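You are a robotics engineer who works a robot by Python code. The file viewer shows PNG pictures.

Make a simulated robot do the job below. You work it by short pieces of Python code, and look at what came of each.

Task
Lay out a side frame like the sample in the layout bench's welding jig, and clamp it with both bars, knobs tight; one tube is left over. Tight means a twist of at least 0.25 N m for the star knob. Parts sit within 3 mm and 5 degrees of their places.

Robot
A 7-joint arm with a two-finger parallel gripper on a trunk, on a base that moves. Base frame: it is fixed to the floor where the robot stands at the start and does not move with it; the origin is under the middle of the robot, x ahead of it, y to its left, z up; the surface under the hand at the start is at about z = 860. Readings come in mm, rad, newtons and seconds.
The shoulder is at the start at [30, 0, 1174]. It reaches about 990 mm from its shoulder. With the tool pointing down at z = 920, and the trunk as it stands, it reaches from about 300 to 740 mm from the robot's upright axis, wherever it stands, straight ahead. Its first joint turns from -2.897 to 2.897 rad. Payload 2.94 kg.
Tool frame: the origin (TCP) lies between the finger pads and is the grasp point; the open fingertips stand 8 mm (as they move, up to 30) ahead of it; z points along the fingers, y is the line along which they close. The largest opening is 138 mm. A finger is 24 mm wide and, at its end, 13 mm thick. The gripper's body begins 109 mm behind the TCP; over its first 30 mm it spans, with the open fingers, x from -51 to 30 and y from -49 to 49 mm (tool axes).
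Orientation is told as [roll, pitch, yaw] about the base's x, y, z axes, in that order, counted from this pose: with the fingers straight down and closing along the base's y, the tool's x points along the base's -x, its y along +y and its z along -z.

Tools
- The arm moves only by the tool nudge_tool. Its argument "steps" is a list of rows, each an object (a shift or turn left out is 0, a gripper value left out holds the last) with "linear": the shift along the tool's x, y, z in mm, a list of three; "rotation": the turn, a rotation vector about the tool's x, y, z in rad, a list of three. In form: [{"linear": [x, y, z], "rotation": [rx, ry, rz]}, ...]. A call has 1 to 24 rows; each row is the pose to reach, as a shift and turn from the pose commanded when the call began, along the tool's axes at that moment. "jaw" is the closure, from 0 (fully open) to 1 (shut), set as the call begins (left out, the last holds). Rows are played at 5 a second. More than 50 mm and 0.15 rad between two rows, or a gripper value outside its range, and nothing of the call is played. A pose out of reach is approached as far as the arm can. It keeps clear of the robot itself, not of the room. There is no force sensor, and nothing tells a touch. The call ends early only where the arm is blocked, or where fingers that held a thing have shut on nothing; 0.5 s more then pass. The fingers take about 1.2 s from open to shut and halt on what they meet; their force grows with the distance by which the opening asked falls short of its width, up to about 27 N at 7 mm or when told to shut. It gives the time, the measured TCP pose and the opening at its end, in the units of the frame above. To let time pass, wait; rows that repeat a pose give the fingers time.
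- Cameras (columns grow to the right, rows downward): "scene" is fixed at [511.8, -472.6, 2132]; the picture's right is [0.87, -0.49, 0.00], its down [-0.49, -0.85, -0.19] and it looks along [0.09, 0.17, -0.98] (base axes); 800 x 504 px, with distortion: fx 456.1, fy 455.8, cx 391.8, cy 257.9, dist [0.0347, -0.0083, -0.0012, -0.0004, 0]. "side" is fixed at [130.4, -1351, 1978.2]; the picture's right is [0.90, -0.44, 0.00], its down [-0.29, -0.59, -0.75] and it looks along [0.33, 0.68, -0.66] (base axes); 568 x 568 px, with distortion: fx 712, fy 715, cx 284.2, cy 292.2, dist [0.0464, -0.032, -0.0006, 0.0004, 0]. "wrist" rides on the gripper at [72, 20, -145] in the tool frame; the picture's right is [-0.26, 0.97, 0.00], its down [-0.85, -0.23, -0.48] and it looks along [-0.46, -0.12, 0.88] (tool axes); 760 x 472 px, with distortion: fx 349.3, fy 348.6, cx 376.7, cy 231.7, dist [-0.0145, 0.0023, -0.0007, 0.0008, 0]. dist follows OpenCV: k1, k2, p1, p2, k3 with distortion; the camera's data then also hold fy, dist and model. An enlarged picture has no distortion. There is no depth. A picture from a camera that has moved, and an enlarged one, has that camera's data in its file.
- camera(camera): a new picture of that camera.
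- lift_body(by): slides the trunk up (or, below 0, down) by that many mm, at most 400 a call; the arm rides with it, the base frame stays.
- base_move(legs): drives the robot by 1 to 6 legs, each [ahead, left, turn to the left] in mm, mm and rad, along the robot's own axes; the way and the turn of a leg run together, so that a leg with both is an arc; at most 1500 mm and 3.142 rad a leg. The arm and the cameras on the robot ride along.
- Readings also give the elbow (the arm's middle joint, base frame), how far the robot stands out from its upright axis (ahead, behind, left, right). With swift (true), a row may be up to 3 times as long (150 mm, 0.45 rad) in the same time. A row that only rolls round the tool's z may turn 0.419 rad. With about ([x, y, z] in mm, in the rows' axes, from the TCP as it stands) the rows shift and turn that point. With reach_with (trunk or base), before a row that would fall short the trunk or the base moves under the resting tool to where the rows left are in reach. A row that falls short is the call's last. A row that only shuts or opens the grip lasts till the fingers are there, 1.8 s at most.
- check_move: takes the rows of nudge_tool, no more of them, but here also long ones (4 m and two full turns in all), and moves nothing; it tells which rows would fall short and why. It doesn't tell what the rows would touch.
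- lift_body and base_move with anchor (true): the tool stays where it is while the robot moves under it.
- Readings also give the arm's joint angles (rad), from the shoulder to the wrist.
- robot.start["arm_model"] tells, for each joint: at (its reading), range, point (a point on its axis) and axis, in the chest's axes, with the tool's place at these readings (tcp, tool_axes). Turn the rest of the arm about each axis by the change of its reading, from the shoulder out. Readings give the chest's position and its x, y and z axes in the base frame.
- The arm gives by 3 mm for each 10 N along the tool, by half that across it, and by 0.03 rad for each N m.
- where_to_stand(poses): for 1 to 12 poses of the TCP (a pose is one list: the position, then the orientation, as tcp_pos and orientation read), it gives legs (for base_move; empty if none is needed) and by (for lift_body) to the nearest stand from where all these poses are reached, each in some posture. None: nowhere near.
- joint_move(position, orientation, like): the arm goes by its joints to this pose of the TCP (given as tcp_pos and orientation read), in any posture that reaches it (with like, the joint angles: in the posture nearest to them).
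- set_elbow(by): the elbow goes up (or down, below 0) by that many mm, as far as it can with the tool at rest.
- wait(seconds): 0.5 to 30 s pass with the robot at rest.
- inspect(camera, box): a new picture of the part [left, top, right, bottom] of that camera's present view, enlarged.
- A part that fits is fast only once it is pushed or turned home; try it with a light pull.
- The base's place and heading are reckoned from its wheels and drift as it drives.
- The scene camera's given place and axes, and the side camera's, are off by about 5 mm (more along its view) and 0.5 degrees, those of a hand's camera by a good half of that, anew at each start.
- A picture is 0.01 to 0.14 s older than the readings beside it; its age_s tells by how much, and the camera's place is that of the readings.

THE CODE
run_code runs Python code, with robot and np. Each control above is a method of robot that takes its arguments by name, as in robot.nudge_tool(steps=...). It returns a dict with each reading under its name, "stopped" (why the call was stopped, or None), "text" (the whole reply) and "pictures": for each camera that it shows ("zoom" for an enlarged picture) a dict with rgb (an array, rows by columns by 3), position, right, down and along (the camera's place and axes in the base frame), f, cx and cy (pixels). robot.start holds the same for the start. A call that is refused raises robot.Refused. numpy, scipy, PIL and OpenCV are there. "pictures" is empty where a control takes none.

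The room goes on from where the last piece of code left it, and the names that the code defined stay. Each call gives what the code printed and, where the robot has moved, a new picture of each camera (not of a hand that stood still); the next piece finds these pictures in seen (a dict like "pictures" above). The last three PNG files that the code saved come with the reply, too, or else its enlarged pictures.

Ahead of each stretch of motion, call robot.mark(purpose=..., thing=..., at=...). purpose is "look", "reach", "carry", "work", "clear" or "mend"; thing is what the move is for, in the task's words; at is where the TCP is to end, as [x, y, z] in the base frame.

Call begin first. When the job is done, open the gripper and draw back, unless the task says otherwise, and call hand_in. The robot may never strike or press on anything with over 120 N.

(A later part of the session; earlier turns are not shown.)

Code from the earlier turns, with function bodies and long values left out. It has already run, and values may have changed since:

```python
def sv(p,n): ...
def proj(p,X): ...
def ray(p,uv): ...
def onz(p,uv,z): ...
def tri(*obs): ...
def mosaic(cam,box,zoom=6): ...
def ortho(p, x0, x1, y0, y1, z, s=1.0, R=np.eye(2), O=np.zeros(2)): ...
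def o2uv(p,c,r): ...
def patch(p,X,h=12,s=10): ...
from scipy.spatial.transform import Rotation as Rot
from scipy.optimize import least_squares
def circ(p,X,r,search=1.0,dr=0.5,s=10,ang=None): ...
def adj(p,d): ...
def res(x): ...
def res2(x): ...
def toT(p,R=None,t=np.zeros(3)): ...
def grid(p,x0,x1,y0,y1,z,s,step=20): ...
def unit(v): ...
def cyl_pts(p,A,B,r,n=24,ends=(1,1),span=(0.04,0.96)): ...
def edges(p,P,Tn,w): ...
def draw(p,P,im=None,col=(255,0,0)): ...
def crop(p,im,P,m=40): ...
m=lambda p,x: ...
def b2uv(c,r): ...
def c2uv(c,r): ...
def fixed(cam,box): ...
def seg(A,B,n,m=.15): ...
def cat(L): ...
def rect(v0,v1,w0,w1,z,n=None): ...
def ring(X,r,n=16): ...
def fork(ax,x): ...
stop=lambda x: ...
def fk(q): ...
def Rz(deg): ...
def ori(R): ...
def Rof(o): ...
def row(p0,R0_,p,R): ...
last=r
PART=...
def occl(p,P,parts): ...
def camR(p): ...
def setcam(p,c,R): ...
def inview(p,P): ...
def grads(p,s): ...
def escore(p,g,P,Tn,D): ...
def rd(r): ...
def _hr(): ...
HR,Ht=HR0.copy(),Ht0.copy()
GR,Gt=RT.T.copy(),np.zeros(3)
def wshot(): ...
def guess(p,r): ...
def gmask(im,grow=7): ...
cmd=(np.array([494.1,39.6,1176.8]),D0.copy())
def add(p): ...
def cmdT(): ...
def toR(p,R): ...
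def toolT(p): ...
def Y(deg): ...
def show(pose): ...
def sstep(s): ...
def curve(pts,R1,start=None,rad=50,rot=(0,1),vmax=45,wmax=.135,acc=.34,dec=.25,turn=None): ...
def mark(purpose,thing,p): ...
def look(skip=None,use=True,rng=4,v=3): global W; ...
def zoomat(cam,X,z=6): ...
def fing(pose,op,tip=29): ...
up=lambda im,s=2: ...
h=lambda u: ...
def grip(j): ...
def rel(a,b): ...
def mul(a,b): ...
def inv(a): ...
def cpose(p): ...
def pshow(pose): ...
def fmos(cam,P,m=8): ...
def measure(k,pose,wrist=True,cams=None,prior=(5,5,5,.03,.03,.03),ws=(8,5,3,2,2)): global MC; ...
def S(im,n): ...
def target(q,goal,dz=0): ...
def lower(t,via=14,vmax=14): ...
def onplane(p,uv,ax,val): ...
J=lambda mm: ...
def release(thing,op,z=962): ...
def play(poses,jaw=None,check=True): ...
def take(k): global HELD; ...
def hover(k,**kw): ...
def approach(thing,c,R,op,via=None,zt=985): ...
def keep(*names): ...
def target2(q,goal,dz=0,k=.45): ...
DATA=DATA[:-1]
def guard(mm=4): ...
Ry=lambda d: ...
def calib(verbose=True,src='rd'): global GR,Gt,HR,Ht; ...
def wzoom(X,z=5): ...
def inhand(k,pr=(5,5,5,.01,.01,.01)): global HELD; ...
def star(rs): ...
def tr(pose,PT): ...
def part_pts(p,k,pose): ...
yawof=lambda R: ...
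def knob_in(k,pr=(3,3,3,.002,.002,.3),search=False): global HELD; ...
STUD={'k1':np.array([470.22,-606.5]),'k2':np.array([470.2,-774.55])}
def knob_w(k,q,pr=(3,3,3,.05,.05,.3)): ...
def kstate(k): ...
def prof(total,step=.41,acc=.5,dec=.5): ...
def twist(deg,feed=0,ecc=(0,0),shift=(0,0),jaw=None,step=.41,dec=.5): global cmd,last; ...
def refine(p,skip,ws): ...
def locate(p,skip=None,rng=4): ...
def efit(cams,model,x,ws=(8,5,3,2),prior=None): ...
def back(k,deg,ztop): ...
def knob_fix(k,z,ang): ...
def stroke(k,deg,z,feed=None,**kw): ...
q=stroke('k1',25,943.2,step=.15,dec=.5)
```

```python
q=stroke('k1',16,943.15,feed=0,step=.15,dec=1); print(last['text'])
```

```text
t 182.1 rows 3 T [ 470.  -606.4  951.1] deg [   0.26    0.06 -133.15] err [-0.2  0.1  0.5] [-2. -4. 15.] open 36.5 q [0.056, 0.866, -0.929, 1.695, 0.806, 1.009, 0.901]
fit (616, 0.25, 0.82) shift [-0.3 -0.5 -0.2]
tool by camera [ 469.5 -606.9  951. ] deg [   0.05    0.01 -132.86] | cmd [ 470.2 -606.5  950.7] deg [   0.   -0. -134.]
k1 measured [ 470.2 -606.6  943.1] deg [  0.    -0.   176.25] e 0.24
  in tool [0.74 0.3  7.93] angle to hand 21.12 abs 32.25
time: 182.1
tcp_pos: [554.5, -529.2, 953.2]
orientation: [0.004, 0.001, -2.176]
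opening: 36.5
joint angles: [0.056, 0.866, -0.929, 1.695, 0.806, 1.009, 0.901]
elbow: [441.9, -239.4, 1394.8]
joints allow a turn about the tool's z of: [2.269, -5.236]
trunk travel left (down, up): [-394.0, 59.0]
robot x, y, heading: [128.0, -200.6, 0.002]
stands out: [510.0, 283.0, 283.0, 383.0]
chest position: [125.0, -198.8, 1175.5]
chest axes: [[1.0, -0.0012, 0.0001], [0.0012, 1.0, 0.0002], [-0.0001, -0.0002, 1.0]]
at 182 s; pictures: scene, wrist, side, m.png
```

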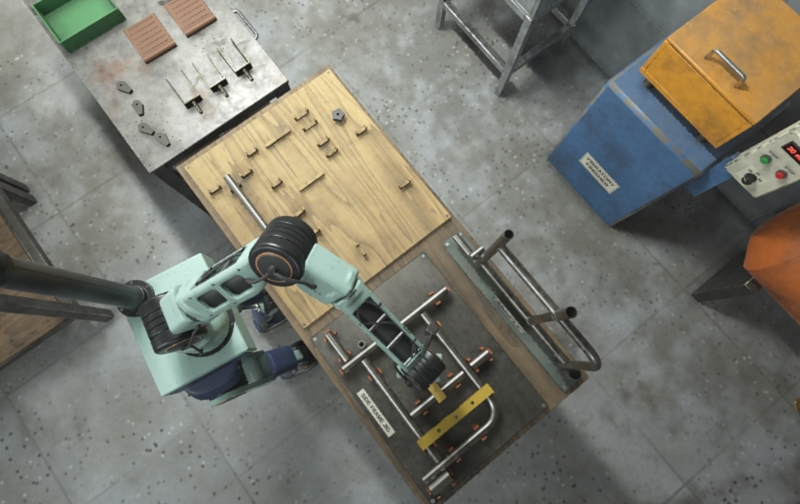

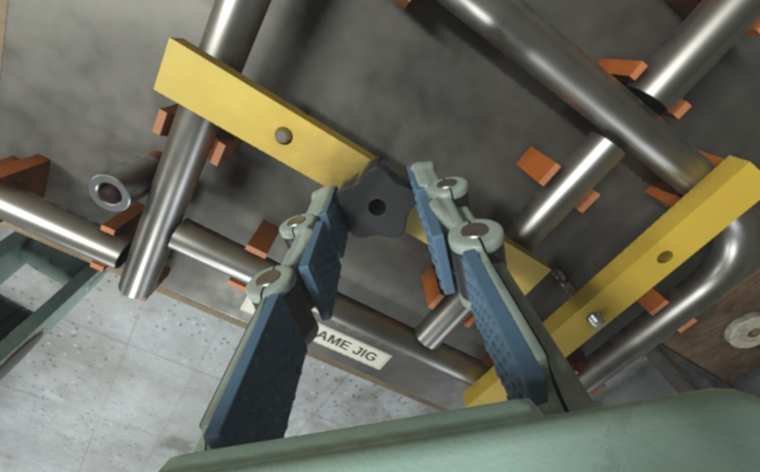

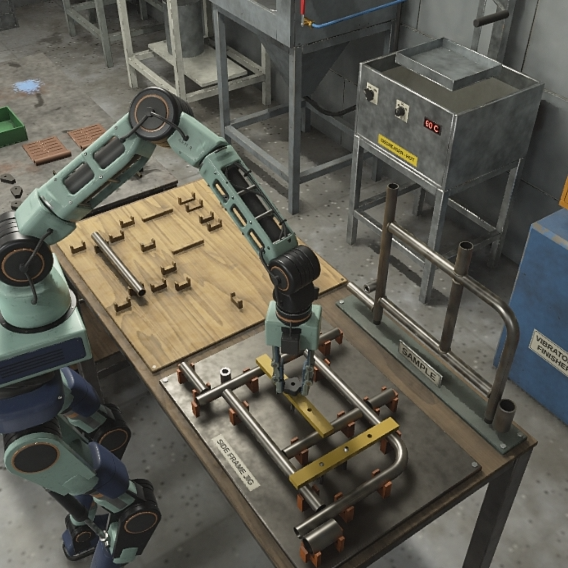

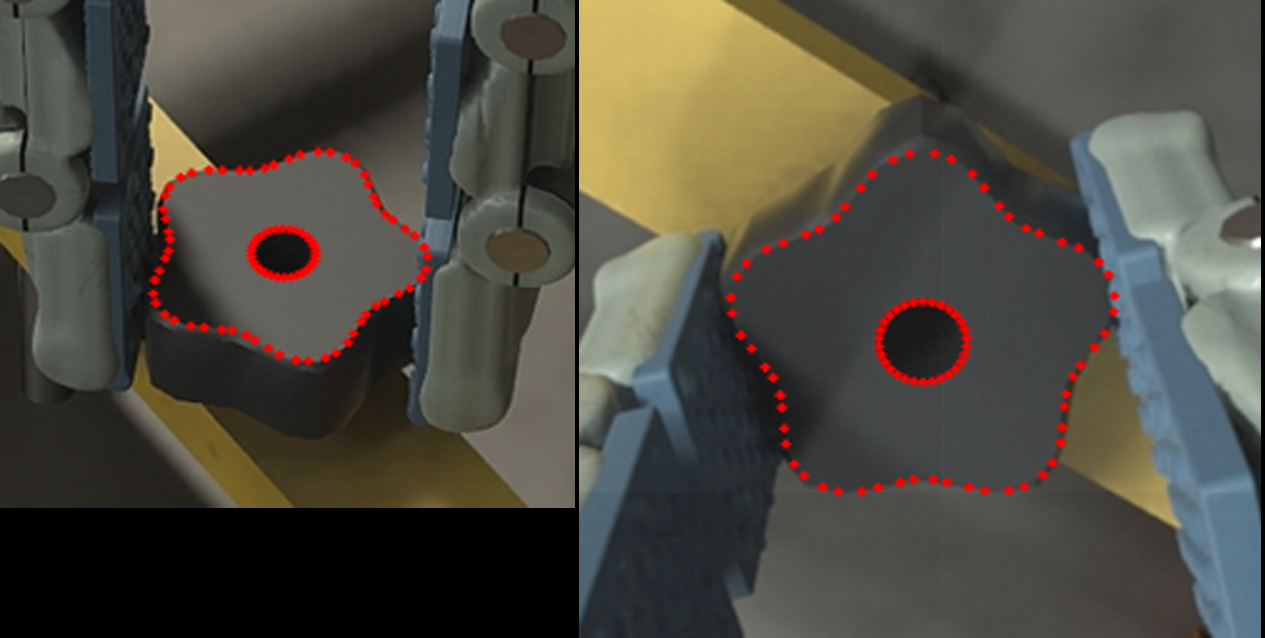

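```python
release('first star knob',52,z=985)
y2=(yawof(PART['k2'][1])+18)%36-18; print(y2)
c=PART['k2'][0]+[0,0,8.5]
mark('reach','second star knob',c)
rows=curve([[c[0],c[1],995],c],Y(y2),rad=[(90,45)],rot=(0,.93),acc=.6,dec=.22,vmax=48,wmax=.148); print(len(rows))
if len(rows)>24:
    y2-=36; rows=curve([[c[0],c[1],995],c],Y(y2),rad=[(90,45)],rot=(0,.93),acc=.6,dec=.22,vmax=48,wmax=.148); print(len(rows))
play(rows); guard()
PART['bar1']=measure('bar1',PART['bar1'],wrist=False,ws=(4,3,2,2))
PART['k1']=measure('k1',PART['k1'],wrist=False,ws=(4,3,2,2),prior=(3,3,3,.001,.001,.3))
look(); print(rel(toolT(W),PART['k2'])[0]); keep('w.png')
```

```text
t 182.9 rows 1 T [ 471.2 -606.5  950.4] deg [   0.03    0.   -134.12] err [ 0.9  0.  -0.2] [-0. -0. -2.] open 51.4 q [0.052, 0.867, -0.93, 1.695, 0.81, 1.009, 0.918] chest 1175.5
t 183.8 rows 2 T [ 469.8 -607.4  984.8] deg [   0.03    0.   -134.12] err [-0.4 -0.9 -0.2] [-0. -0. -2.] open 51.4 q [0.031, 0.817, -0.97, 1.679, 0.759, 1.065, 0.949] chest 1175.4
5.451139018568796
22
t 188.7 rows 22 T [739.3  97.4 894.6] deg [-0.02  0.33  5.34] err [-0.8 -1.2  0.8] [-1.  6. -2.] open 51.4 q [-0.737, 1.279, -0.365, 0.649, 0.37, 1.26, 0.265] chest 1175.0
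bar1 measured [ 470.1 -607.2  921.2] deg [ 0.01  0.6  -0.12] e 0.26
k1 measured [ 470.2 -606.4  943. ] deg [ -0.    -0.   176.14] e 0.25
fit (106, 0.25, 0.88) shift [-0.2  0.4 -1.3]
G [-0.3123 -1.6748 -2.3818 -0.0004 -0.0002 -0.0012] H [-5.1884 -2.3317  0.6506 -0.0033  0.0038 -0.0032] res [-0.1  0.4 -1.2 -1.6  1.3 -0.4]
tool by camera [738.9  97.5 893.3] deg [-0.1   0.42  5.32] | cmd [740.   98.6 893.7] deg [-0.    0.01  5.45]
[-1.2787  0.9498  7.9463]
at 189 s; pictures: scene, wrist, side, w.png
```

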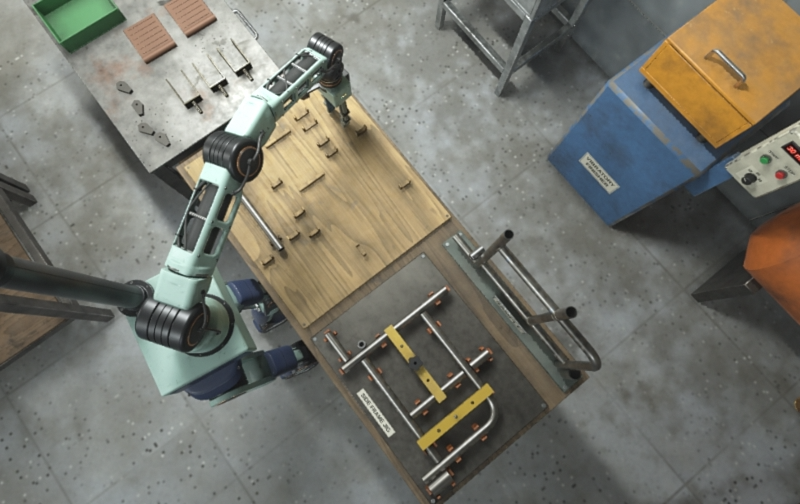

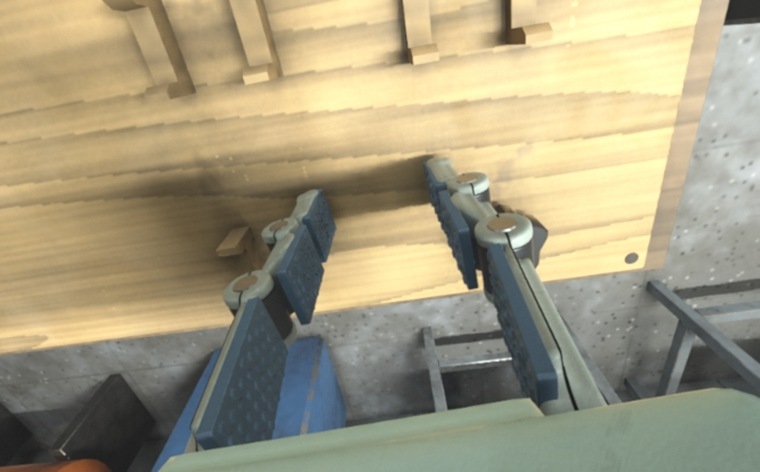

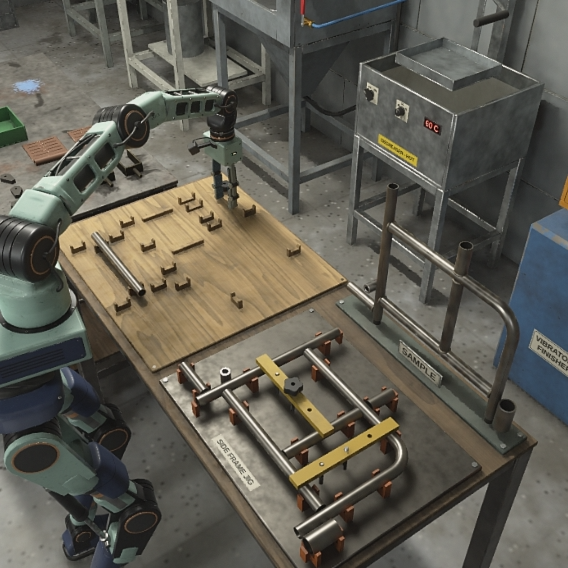

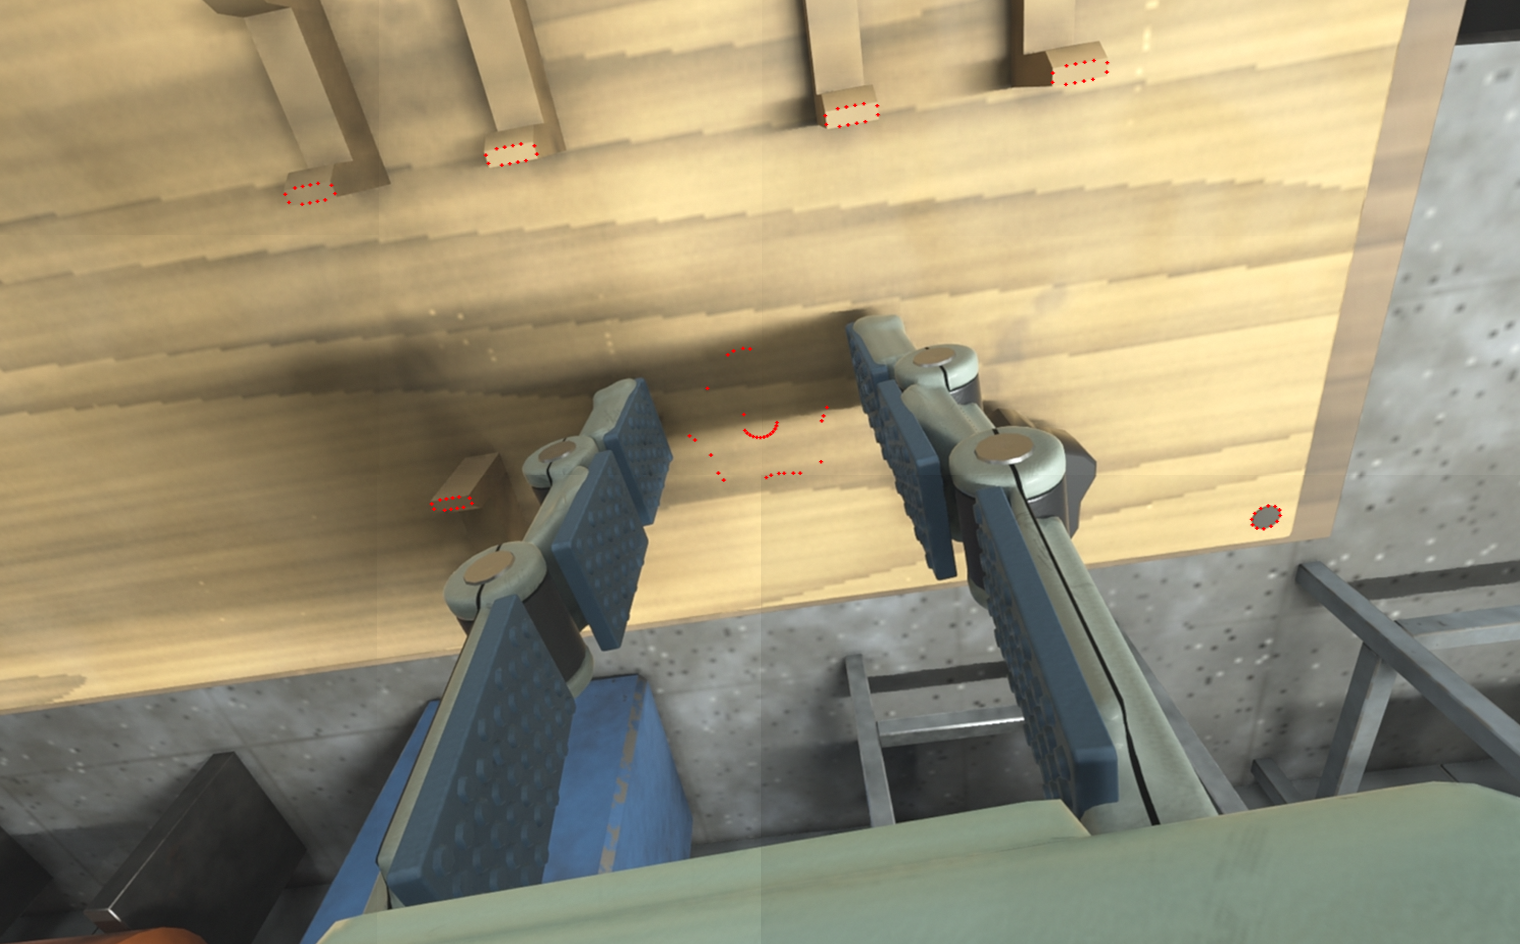

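```python
X=onz(W,np.array([1030.,470.]),885.3); print(X, onz(W,np.array([1095.,465.]),885.3))
a=zoomat('side',X); b=zoomat('scene',X); wz=wzoom(X,4)
S(up(a['rgb']),'p1.png'); S(up(b['rgb']),'p2.png'); S(up(wz['rgb']),'p3.png')
for p_,R_ in rows[-9:]: print(show((p_,R_)))
print(last['text'])
```

```text
[764.474  162.6726 885.3   ] [765.7555 178.48   885.3   ]
[667.  -92.4 992.3] deg [ -0.    -0.   -28.84]
[682.  -53.  992.8] deg [ -0.    -0.   -20.65]
[698.3 -10.5 993.5] deg [ -0.    -0.   -12.54]
[714.9  32.8 993.5] deg [-0.   -0.   -5.26]
[731.   75.  984.7] deg [-0.   -0.    0.88]
[739.9  98.3 955. ] deg [-0.   -0.    5.19]
[740.   98.6 924.4] deg [-0.    0.    5.45]
[740.   98.6 904. ] deg [-0.    0.    5.45]
[740.   98.6 893.8] deg [-0.    0.    5.45]
time: 188.7
tcp_pos: [717.1, 206.6, 896.8]
orientation: [0.0, 0.006, 0.241]
opening: 51.4
joint angles: [-0.737, 1.279, -0.365, 0.649, 0.37, 1.26, 0.265]
elbow: [426.1, 28.7, 1247.3]
joints allow a turn about the tool's z of: [2.793, -3.491]
trunk travel left (down, up): [-394.0, 59.0]
robot x, y, heading: [128.0, -200.5, 0.002]
stands out: [646.0, 283.0, 459.0, 283.0]
chest position: [125.1, -198.6, 1175.0]
chest axes: [[1.0, -0.0011, 0.0001], [0.0011, 1.0, 0.0001], [-0.0001, -0.0001, 1.0]]
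at 189 s; pictures: p1.png, p2.png, p3.png
```

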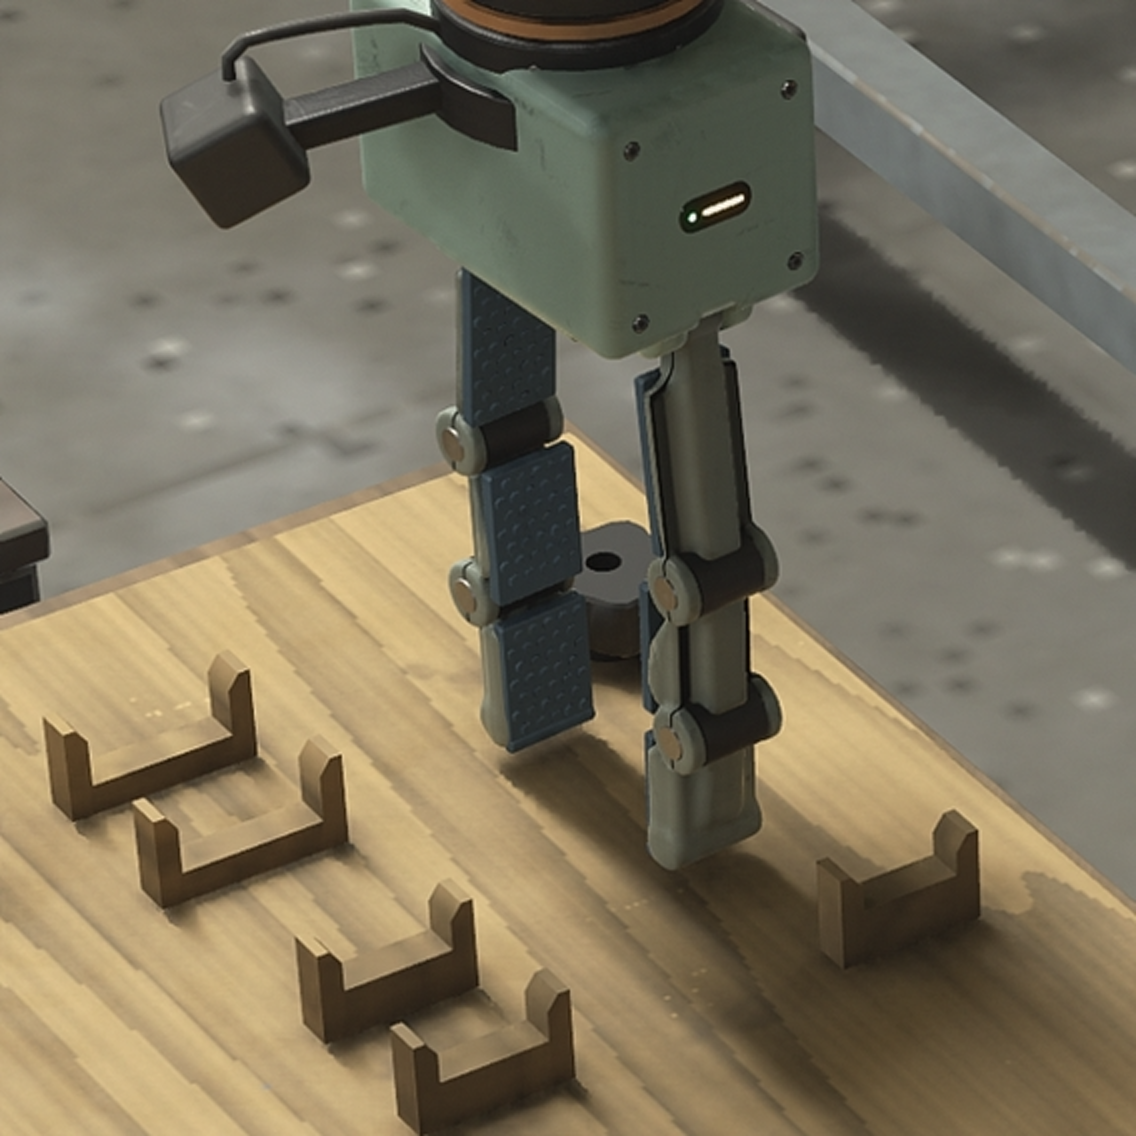

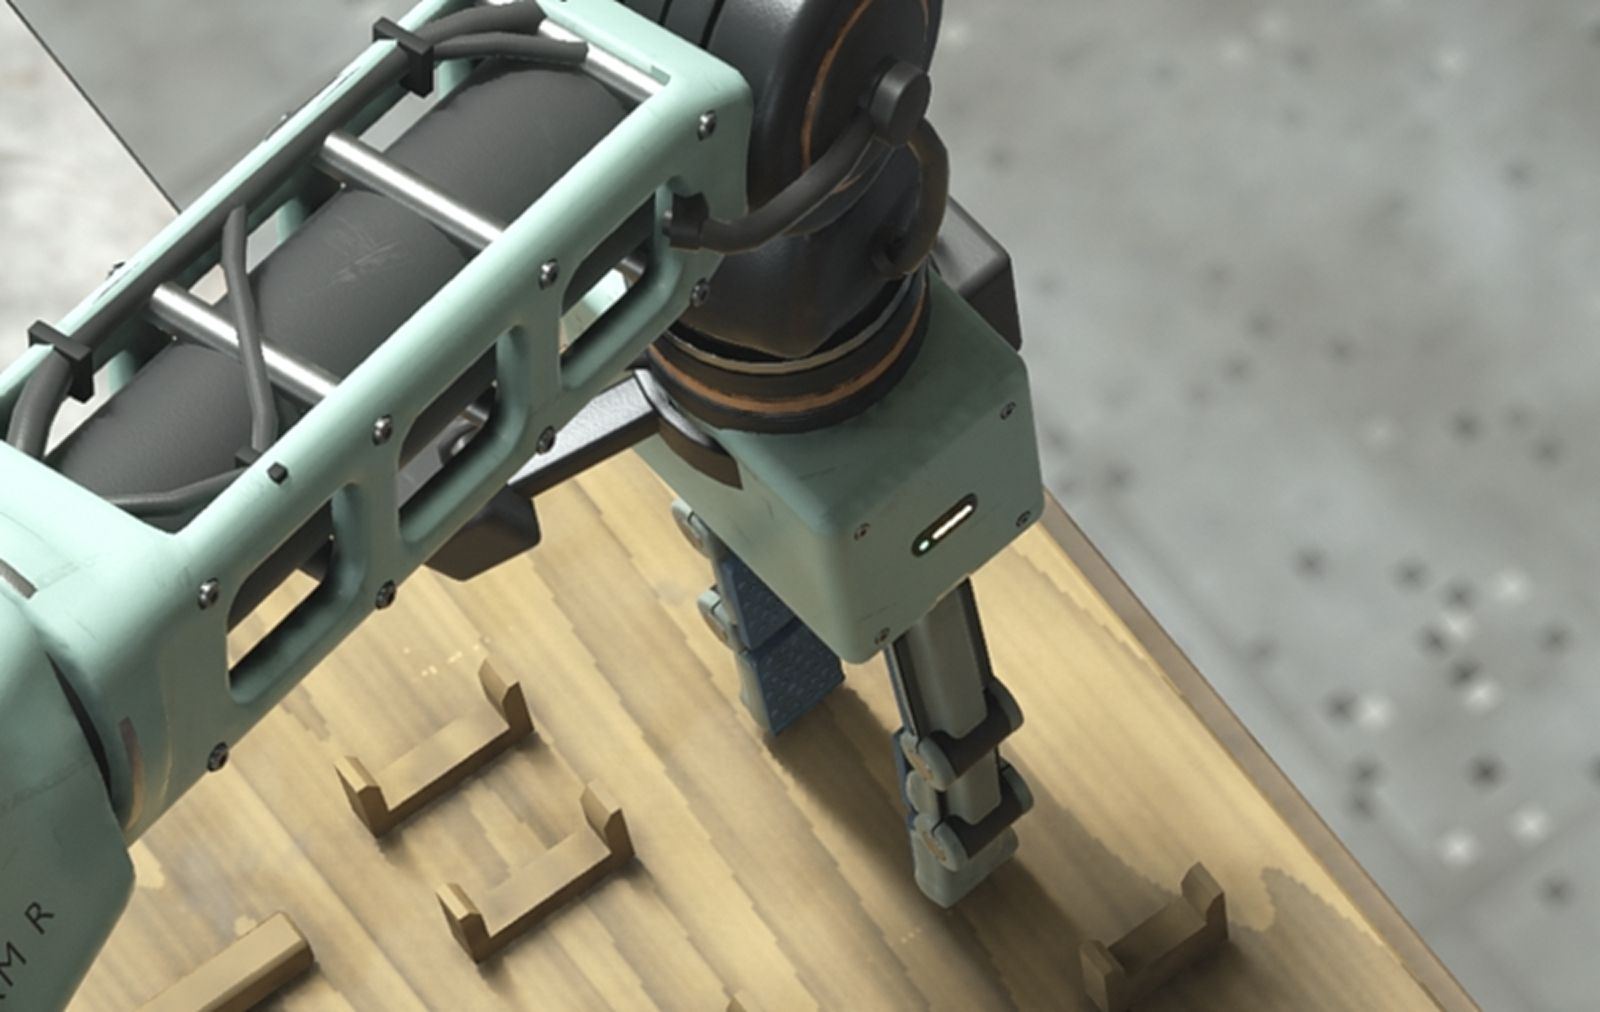

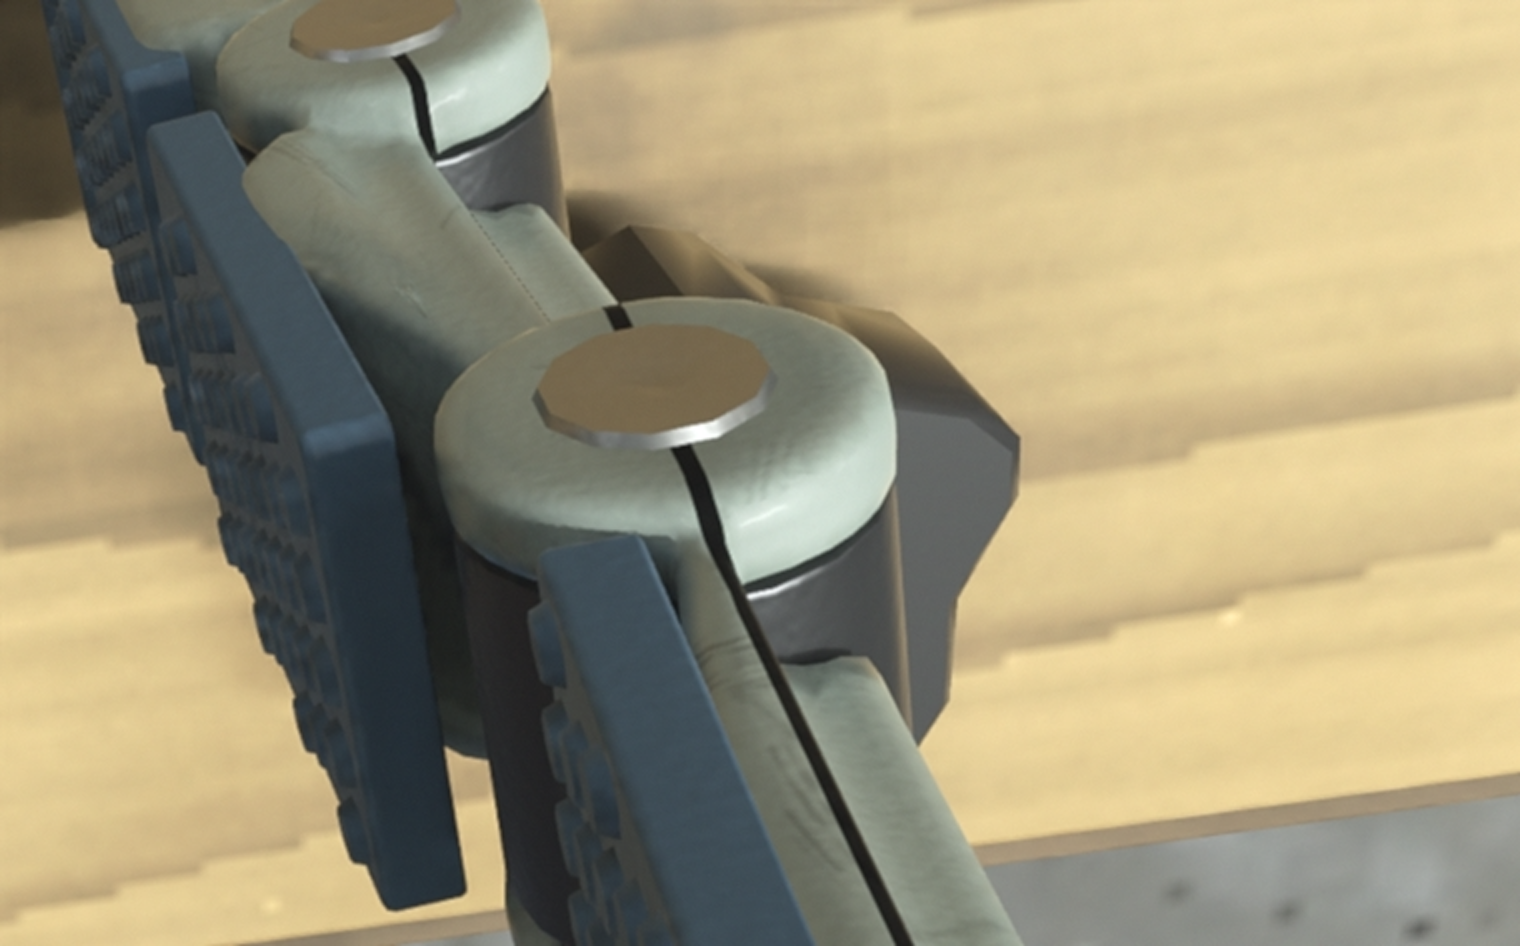

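```python
X=onz(a,h((602,562)),885.3); X=circ(a,X,4.2,1,.2)[3]; print(X)
tip=onz(wz,h((1014,452)),885.3); print(tip,np.linalg.norm(tip-X),np.degrees(np.arctan2(*(tip-X)[[1,0]])))
best=(-9,); ga,gw=grads(a,1.2),grads(wz,2)
for an in np.arange(0,72,1.):
    qq=(X,Rz(an)); s=escore(a,ga,*part_pts(a,'k2',qq),np.zeros((1,3)))[0]+escore(wz,gw,*part_pts(wz,'k2',qq),np.zeros((1,3)))[0]
    if s>best[0]: best=(s,qq)
print(yawof(best[1][1]))
PART['k2']=measure('k2',best[1],cams=[a,wz],ws=(3,2,2),prior=(1,1,.02,.0001,.0001,.3))
print('shoulder',GR@np.array([155,-198.7,1175])+Gt)
```

```text
[772.9792 160.7939 885.3   ]
[765.7967 178.4943 885.3   ] 19.102180812735323 112.08640879072254
40.0
k2 measured [773.1 161.1 885.3] deg [ 0.    0.   39.86] e 0.29
shoulder [ 123.5189 -220.6048 1172.7212]
at 189 s; pictures: m.png
```

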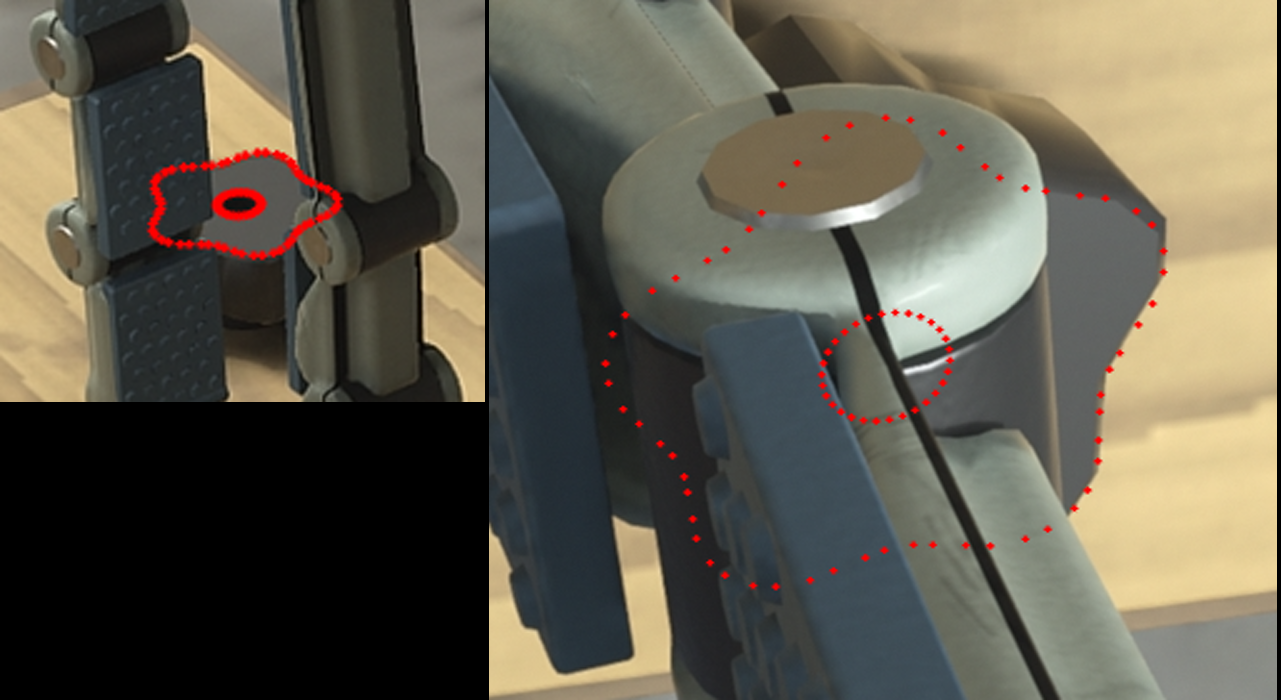

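```python
c=PART['k2'][0]+[0,0,8.5]; y2=(yawof(PART['k2'][1])+18)%36-18
mark('mend','second star knob',c)
p,R=cmdT(); play(curve([[p[0],p[1],932]],Y(y2),vmax=20,acc=.6,dec=.6))
before=rd(last); ch0=np.array(last['chest position']); ca0=np.array(last['chest axes']).T
d=GR.T@np.array([34,60,0.]); last=robot.base_move(legs=[[float(d[0]),float(d[1]),0]]); print(last['text'])
ch1=np.array(last['chest position']); ca1=np.array(last['chest axes']).T
dR=Rz(yawof(ca1)-yawof(ca0)); cmd=(np.array([*(ch1+dR@(cmd[0]-ch0))[:2],cmd[0][2]]),dR@cmd[1])
print(rd(last)[0]-before[0],ch1-ch0)
OLD=DATA; DATA=[]; GR1,Gt1=GR.copy(),Gt.copy()
def calib(verbose=True,src='rd'):
    global GR,Gt
    o=np.array([128,-160,0.])
    def un(x): R=Rz(x[3]); return R@GR1,R@(Gt1-o)+o+x[:3]
    def f(x):
        gR,gt=un(x); r=[]
        for d in DATA:
            t,R=d[src]; c,C=d['cam']
            r+=list((c-(gR@(t+R@Ht)+gt))/.8)+[Rot.from_matrix(C@(gR@R@HR).T).as_rotvec()[2]/.002]
        return np.array(r+list(x/[3,3,.4,.25]))
    so=least_squares(f,np.zeros(4)); GR,Gt=un(so.x); print('dG',so.x)
look(rng=6); print(rel(toolT(W),PART['k2'])[0]); keep('w.png')
```

```text
t 189.8 rows 3 T [739.7  97.3 933. ] deg [ 0.04 -0.07  4.02] err [-0.3 -1.4  1. ] [ 1. -1.  3.] open 51.4 q [-0.744, 1.211, -0.37, 0.674, 0.361, 1.295, 0.286] chest 1175.0
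time: 191.3
tcp_pos: [743.1, 268.6, 935.0]
orientation: [0.001, -0.001, 0.216]
opening: 51.4
joint angles: [-0.742, 1.215, -0.37, 0.665, 0.361, 1.3, 0.288]
elbow: [445.8, 92.7, 1270.3]
trunk travel left (down, up): [-394.0, 60.0]
robot x, y, heading: [153.7, -135.3, -0.001]
stands out: [645.0, 283.0, 458.0, 283.0]
chest position: [149.6, -134.2, 1174.9]
chest axes: [[1.0, -0.0026, -0.0001], [0.0026, 1.0, 0.0], [0.0001, 0.0, 1.0]]
[25.5 62.1 -0.3] [24.4 64.3 -0.1]
fit (151, 0.26, 0.89) shift [-0.3  2.5  0. ]
dG [-0.2509  2.2855  0.0075  0.0068]
tool by camera [773.4 157.  932.6] deg [-0.11  0.09  3.88] | cmd [773.8 160.  932. ] deg [ 0.   -0.    3.78]
[-0.043   4.1208 47.3051]
at 191 s; pictures: scene, wrist, side, w.png
```

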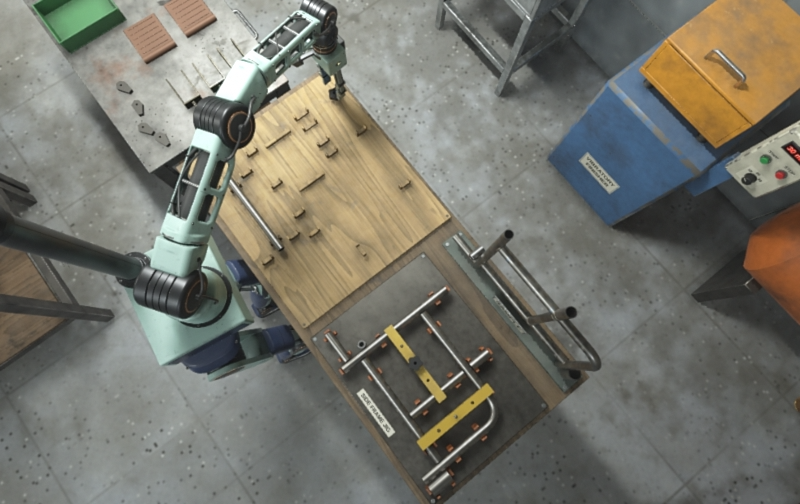

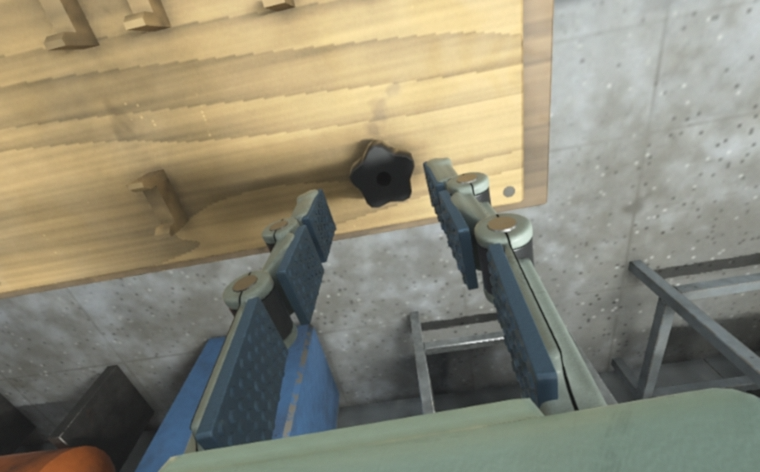

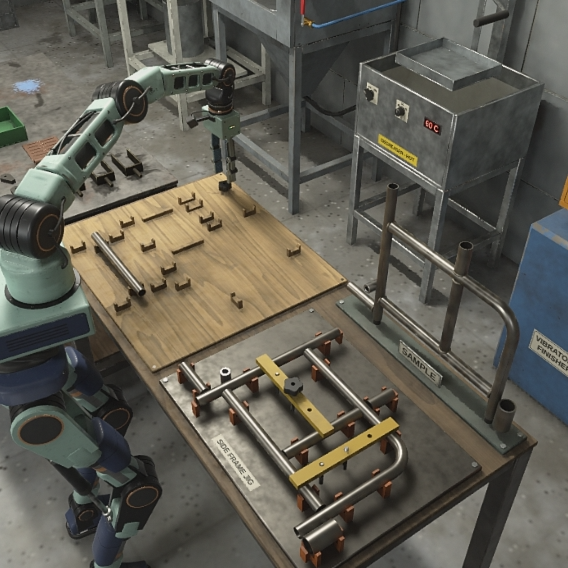

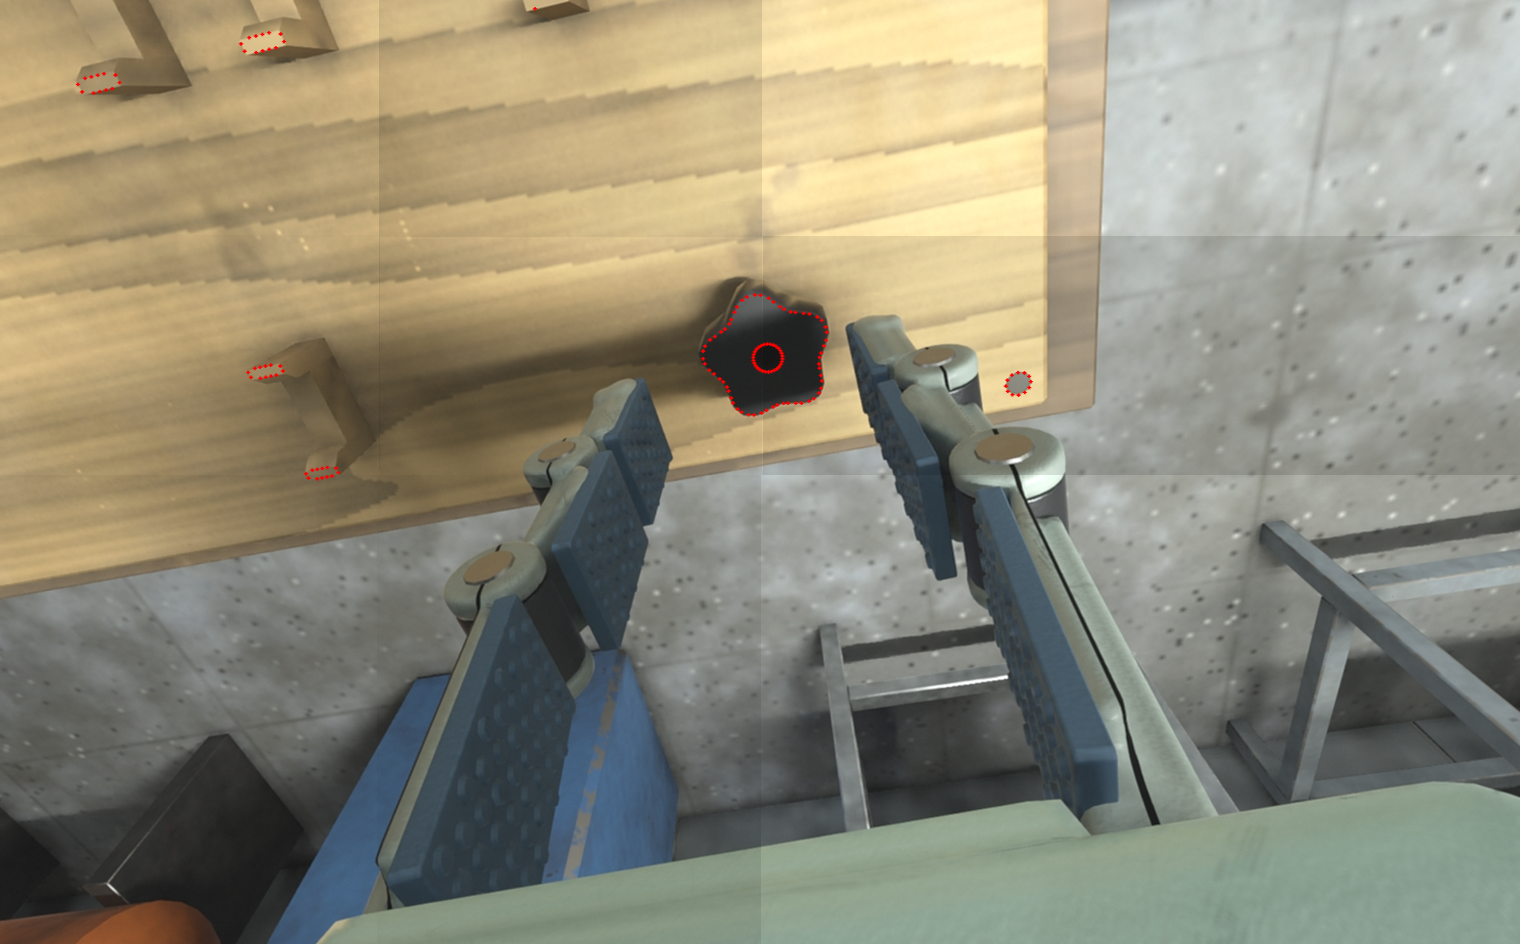

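```python
p,R=cmdT(); t=p+[-.3,3.4,-38.5]
play([(t+[0,0,z],R) for z in (34,27,18,9,3,0)])
look(); print(rel(toolT(W),PART['k2'])[0]); keep('w.png')
```

```text
t 193.2 rows 6 T [774.1 162.7 895.1] deg [ 0.04 -0.07  3.92] err [ 0.6 -0.7  1.6] [ 1. -1.  2.] open 51.4 q [-0.742, 1.271, -0.36, 0.661, 0.363, 1.248, 0.293] chest 1174.9
fit (122, 0.26, 0.85) shift [-0.3 -1.4 -0.2]
dG [-0.6754  2.0879 -0.0234 -0.0409]
tool by camera [773.3 160.7 894.8] deg [-0.14  0.11  3.81] | cmd [773.3 162.6 893.5] deg [ 0.   -0.    3.73]
[0.2052 0.3524 9.4847]
at 193 s; pictures: scene, wrist, side, w.png
```

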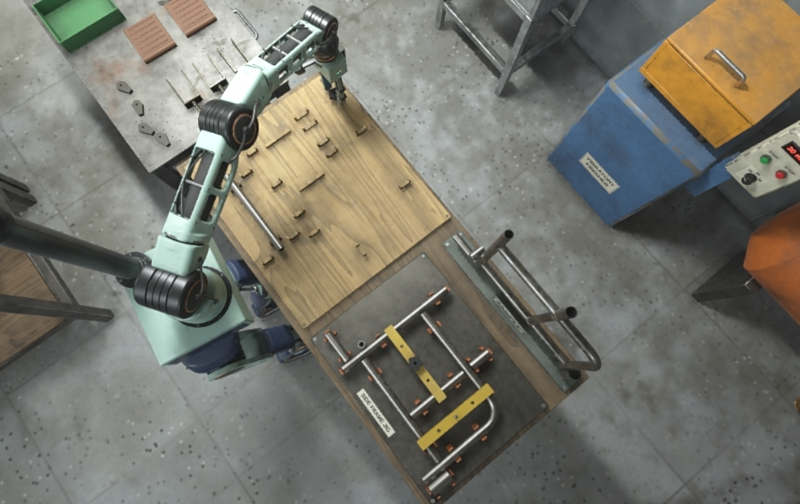

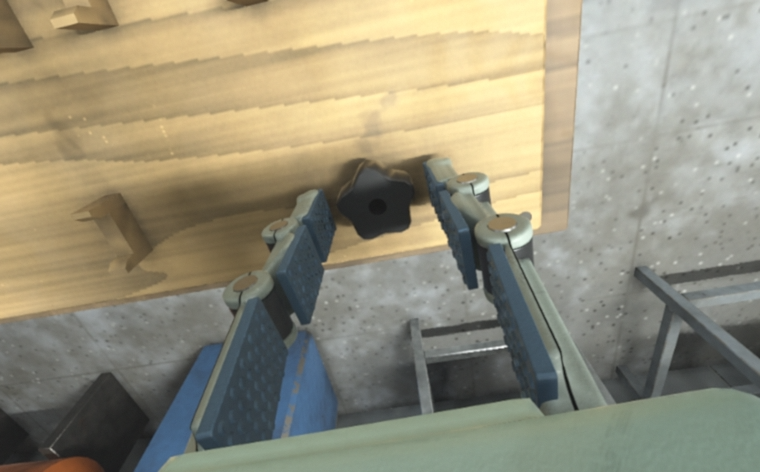

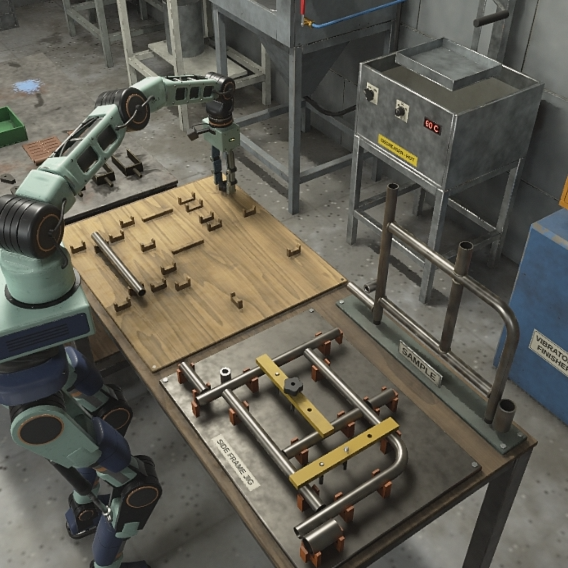

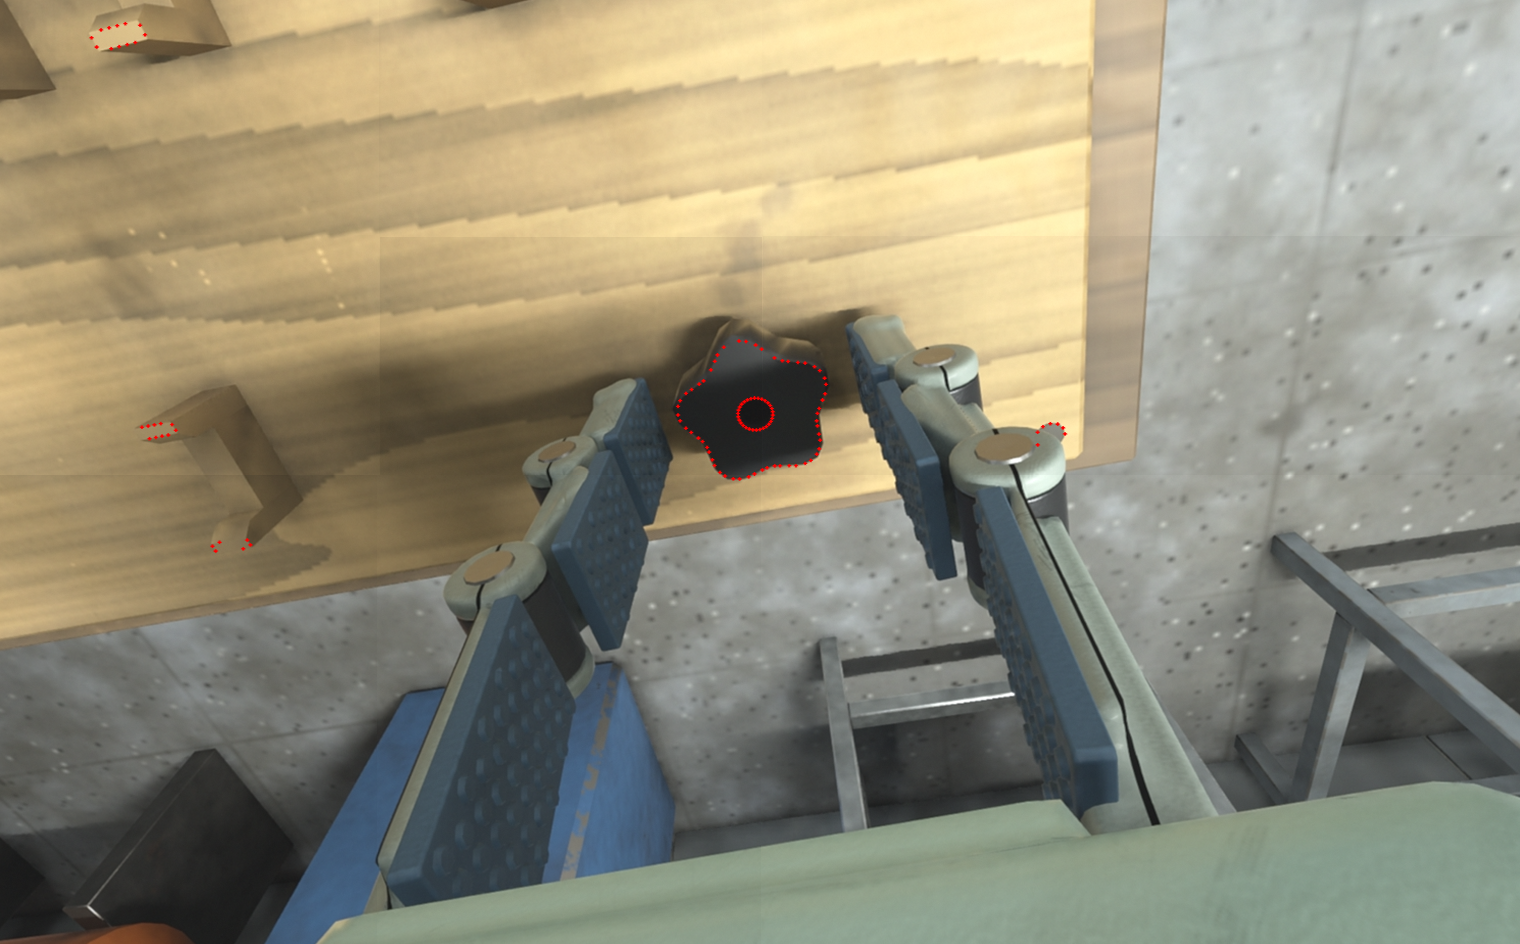

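```python
HELD=rel(cpose(W),PART['k2']); grip(1); look(use=False); q=knob_in('k2',pr=(3,3,.3,.0001,.0001,.3))
KI=mul((Ht,HR),HELD)[0]; R=Y(101); g=np.array([*STUD['k2'],954.5])-R@KI
mark('carry','second star knob',g-[0,0,5])
p,R_=cmdT(); play(curve([[p[0],p[1],945]],R_,vmax=26,acc=.5,dec=1))
rows=curve([[690,-100,1005],[g[0],g[1],1002]],R,rad=[(150,150)],vmax=49.5,acc=.35,dec=.18,rot=(.03,.9)); print(len(rows)); play(rows)
play(curve([g],R,vmax=14,acc=.6,dec=.3))
t,R=rd(last); PART['k2']=mul(mul((GR@t+Gt,GR@R),(Ht,HR)),HELD)
look('k2',rng=6); print('by hand',mul(cpose(W),HELD)[0]); H0=HELD; q=knob_in('k2',pr=(3,3,3,.0001,.0001,.3)); keep('m.png')
```

```text
t 194.4 rows 1 T [773.4 160.  893.3] deg [ 0.04 -0.07  3.87] err [ 0.1 -2.6 -0.2] [ 1. -1.  2.] open 37.8 q [-0.742, 1.269, -0.358, 0.667, 0.361, 1.244, 0.291] chest 1174.9
fit (120, 0.49, 0.8) shift [2.8 1.7 1.2]
tool by camera [773.7 160.7 893.4] deg [-0.16  0.94  3.54] | cmd [773.3 162.6 893.5] deg [ 0.   -0.    3.73]
k2 measured [773.4 161.  884.6] deg [ 0.47  0.69 39.69] e 0.5
in tool [0.12 0.32 8.84] angle to hand 36.16
t 195.5 rows 3 T [773.5 159.4 945.5] deg [-0.08  0.05  3.87] err [ 0.2 -3.2  0.5] [-1.  1.  2.] open 37.8 q [-0.737, 1.206, -0.36, 0.644, 0.346, 1.328, 0.298] chest 1174.9
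24
t 200.6 rows 24 T [ 470.5 -777.9 1000.3] deg [ -0.24   0.02 101.1 ] err [ 0.  -3.5 -1.7] [ 0. -4.  2.] open 37.8 q [0.915, 1.155, -0.134, 0.557, 0.129, 1.435, -2.902] chest 1175.1
t 202.0 rows 5 T [ 474.3 -776.9  962.4] deg [ -0.12   0.08 101.1 ] err [ 3.8 -2.6 -1. ] [-1. -2.  2.] open 37.8 q [0.909, 1.18, -0.129, 0.618, 0.126, 1.346, -2.902] chest 1175.1
fit (534, 0.24, 0.92) shift [-0.2 -1.4 -0.4]
dG [-0.7268  1.5996 -0.0802 -0.0356]
tool by camera [ 474.3 -778.1  962. ] deg [ -0.18   0.03 101.11] | cmd [ 470.5 -774.8  963.3] deg [ -0.     0.   101.01]
by hand [ 474.0085 -778.3141  953.2025]
k2 measured [ 474.1 -778.4  953.2] deg [ -0.08  -0.03 137.72] e 0.25
in tool [0.19 0.25 8.84] angle to hand 36.62
at 202 s; pictures: scene, wrist, side, m.png
```

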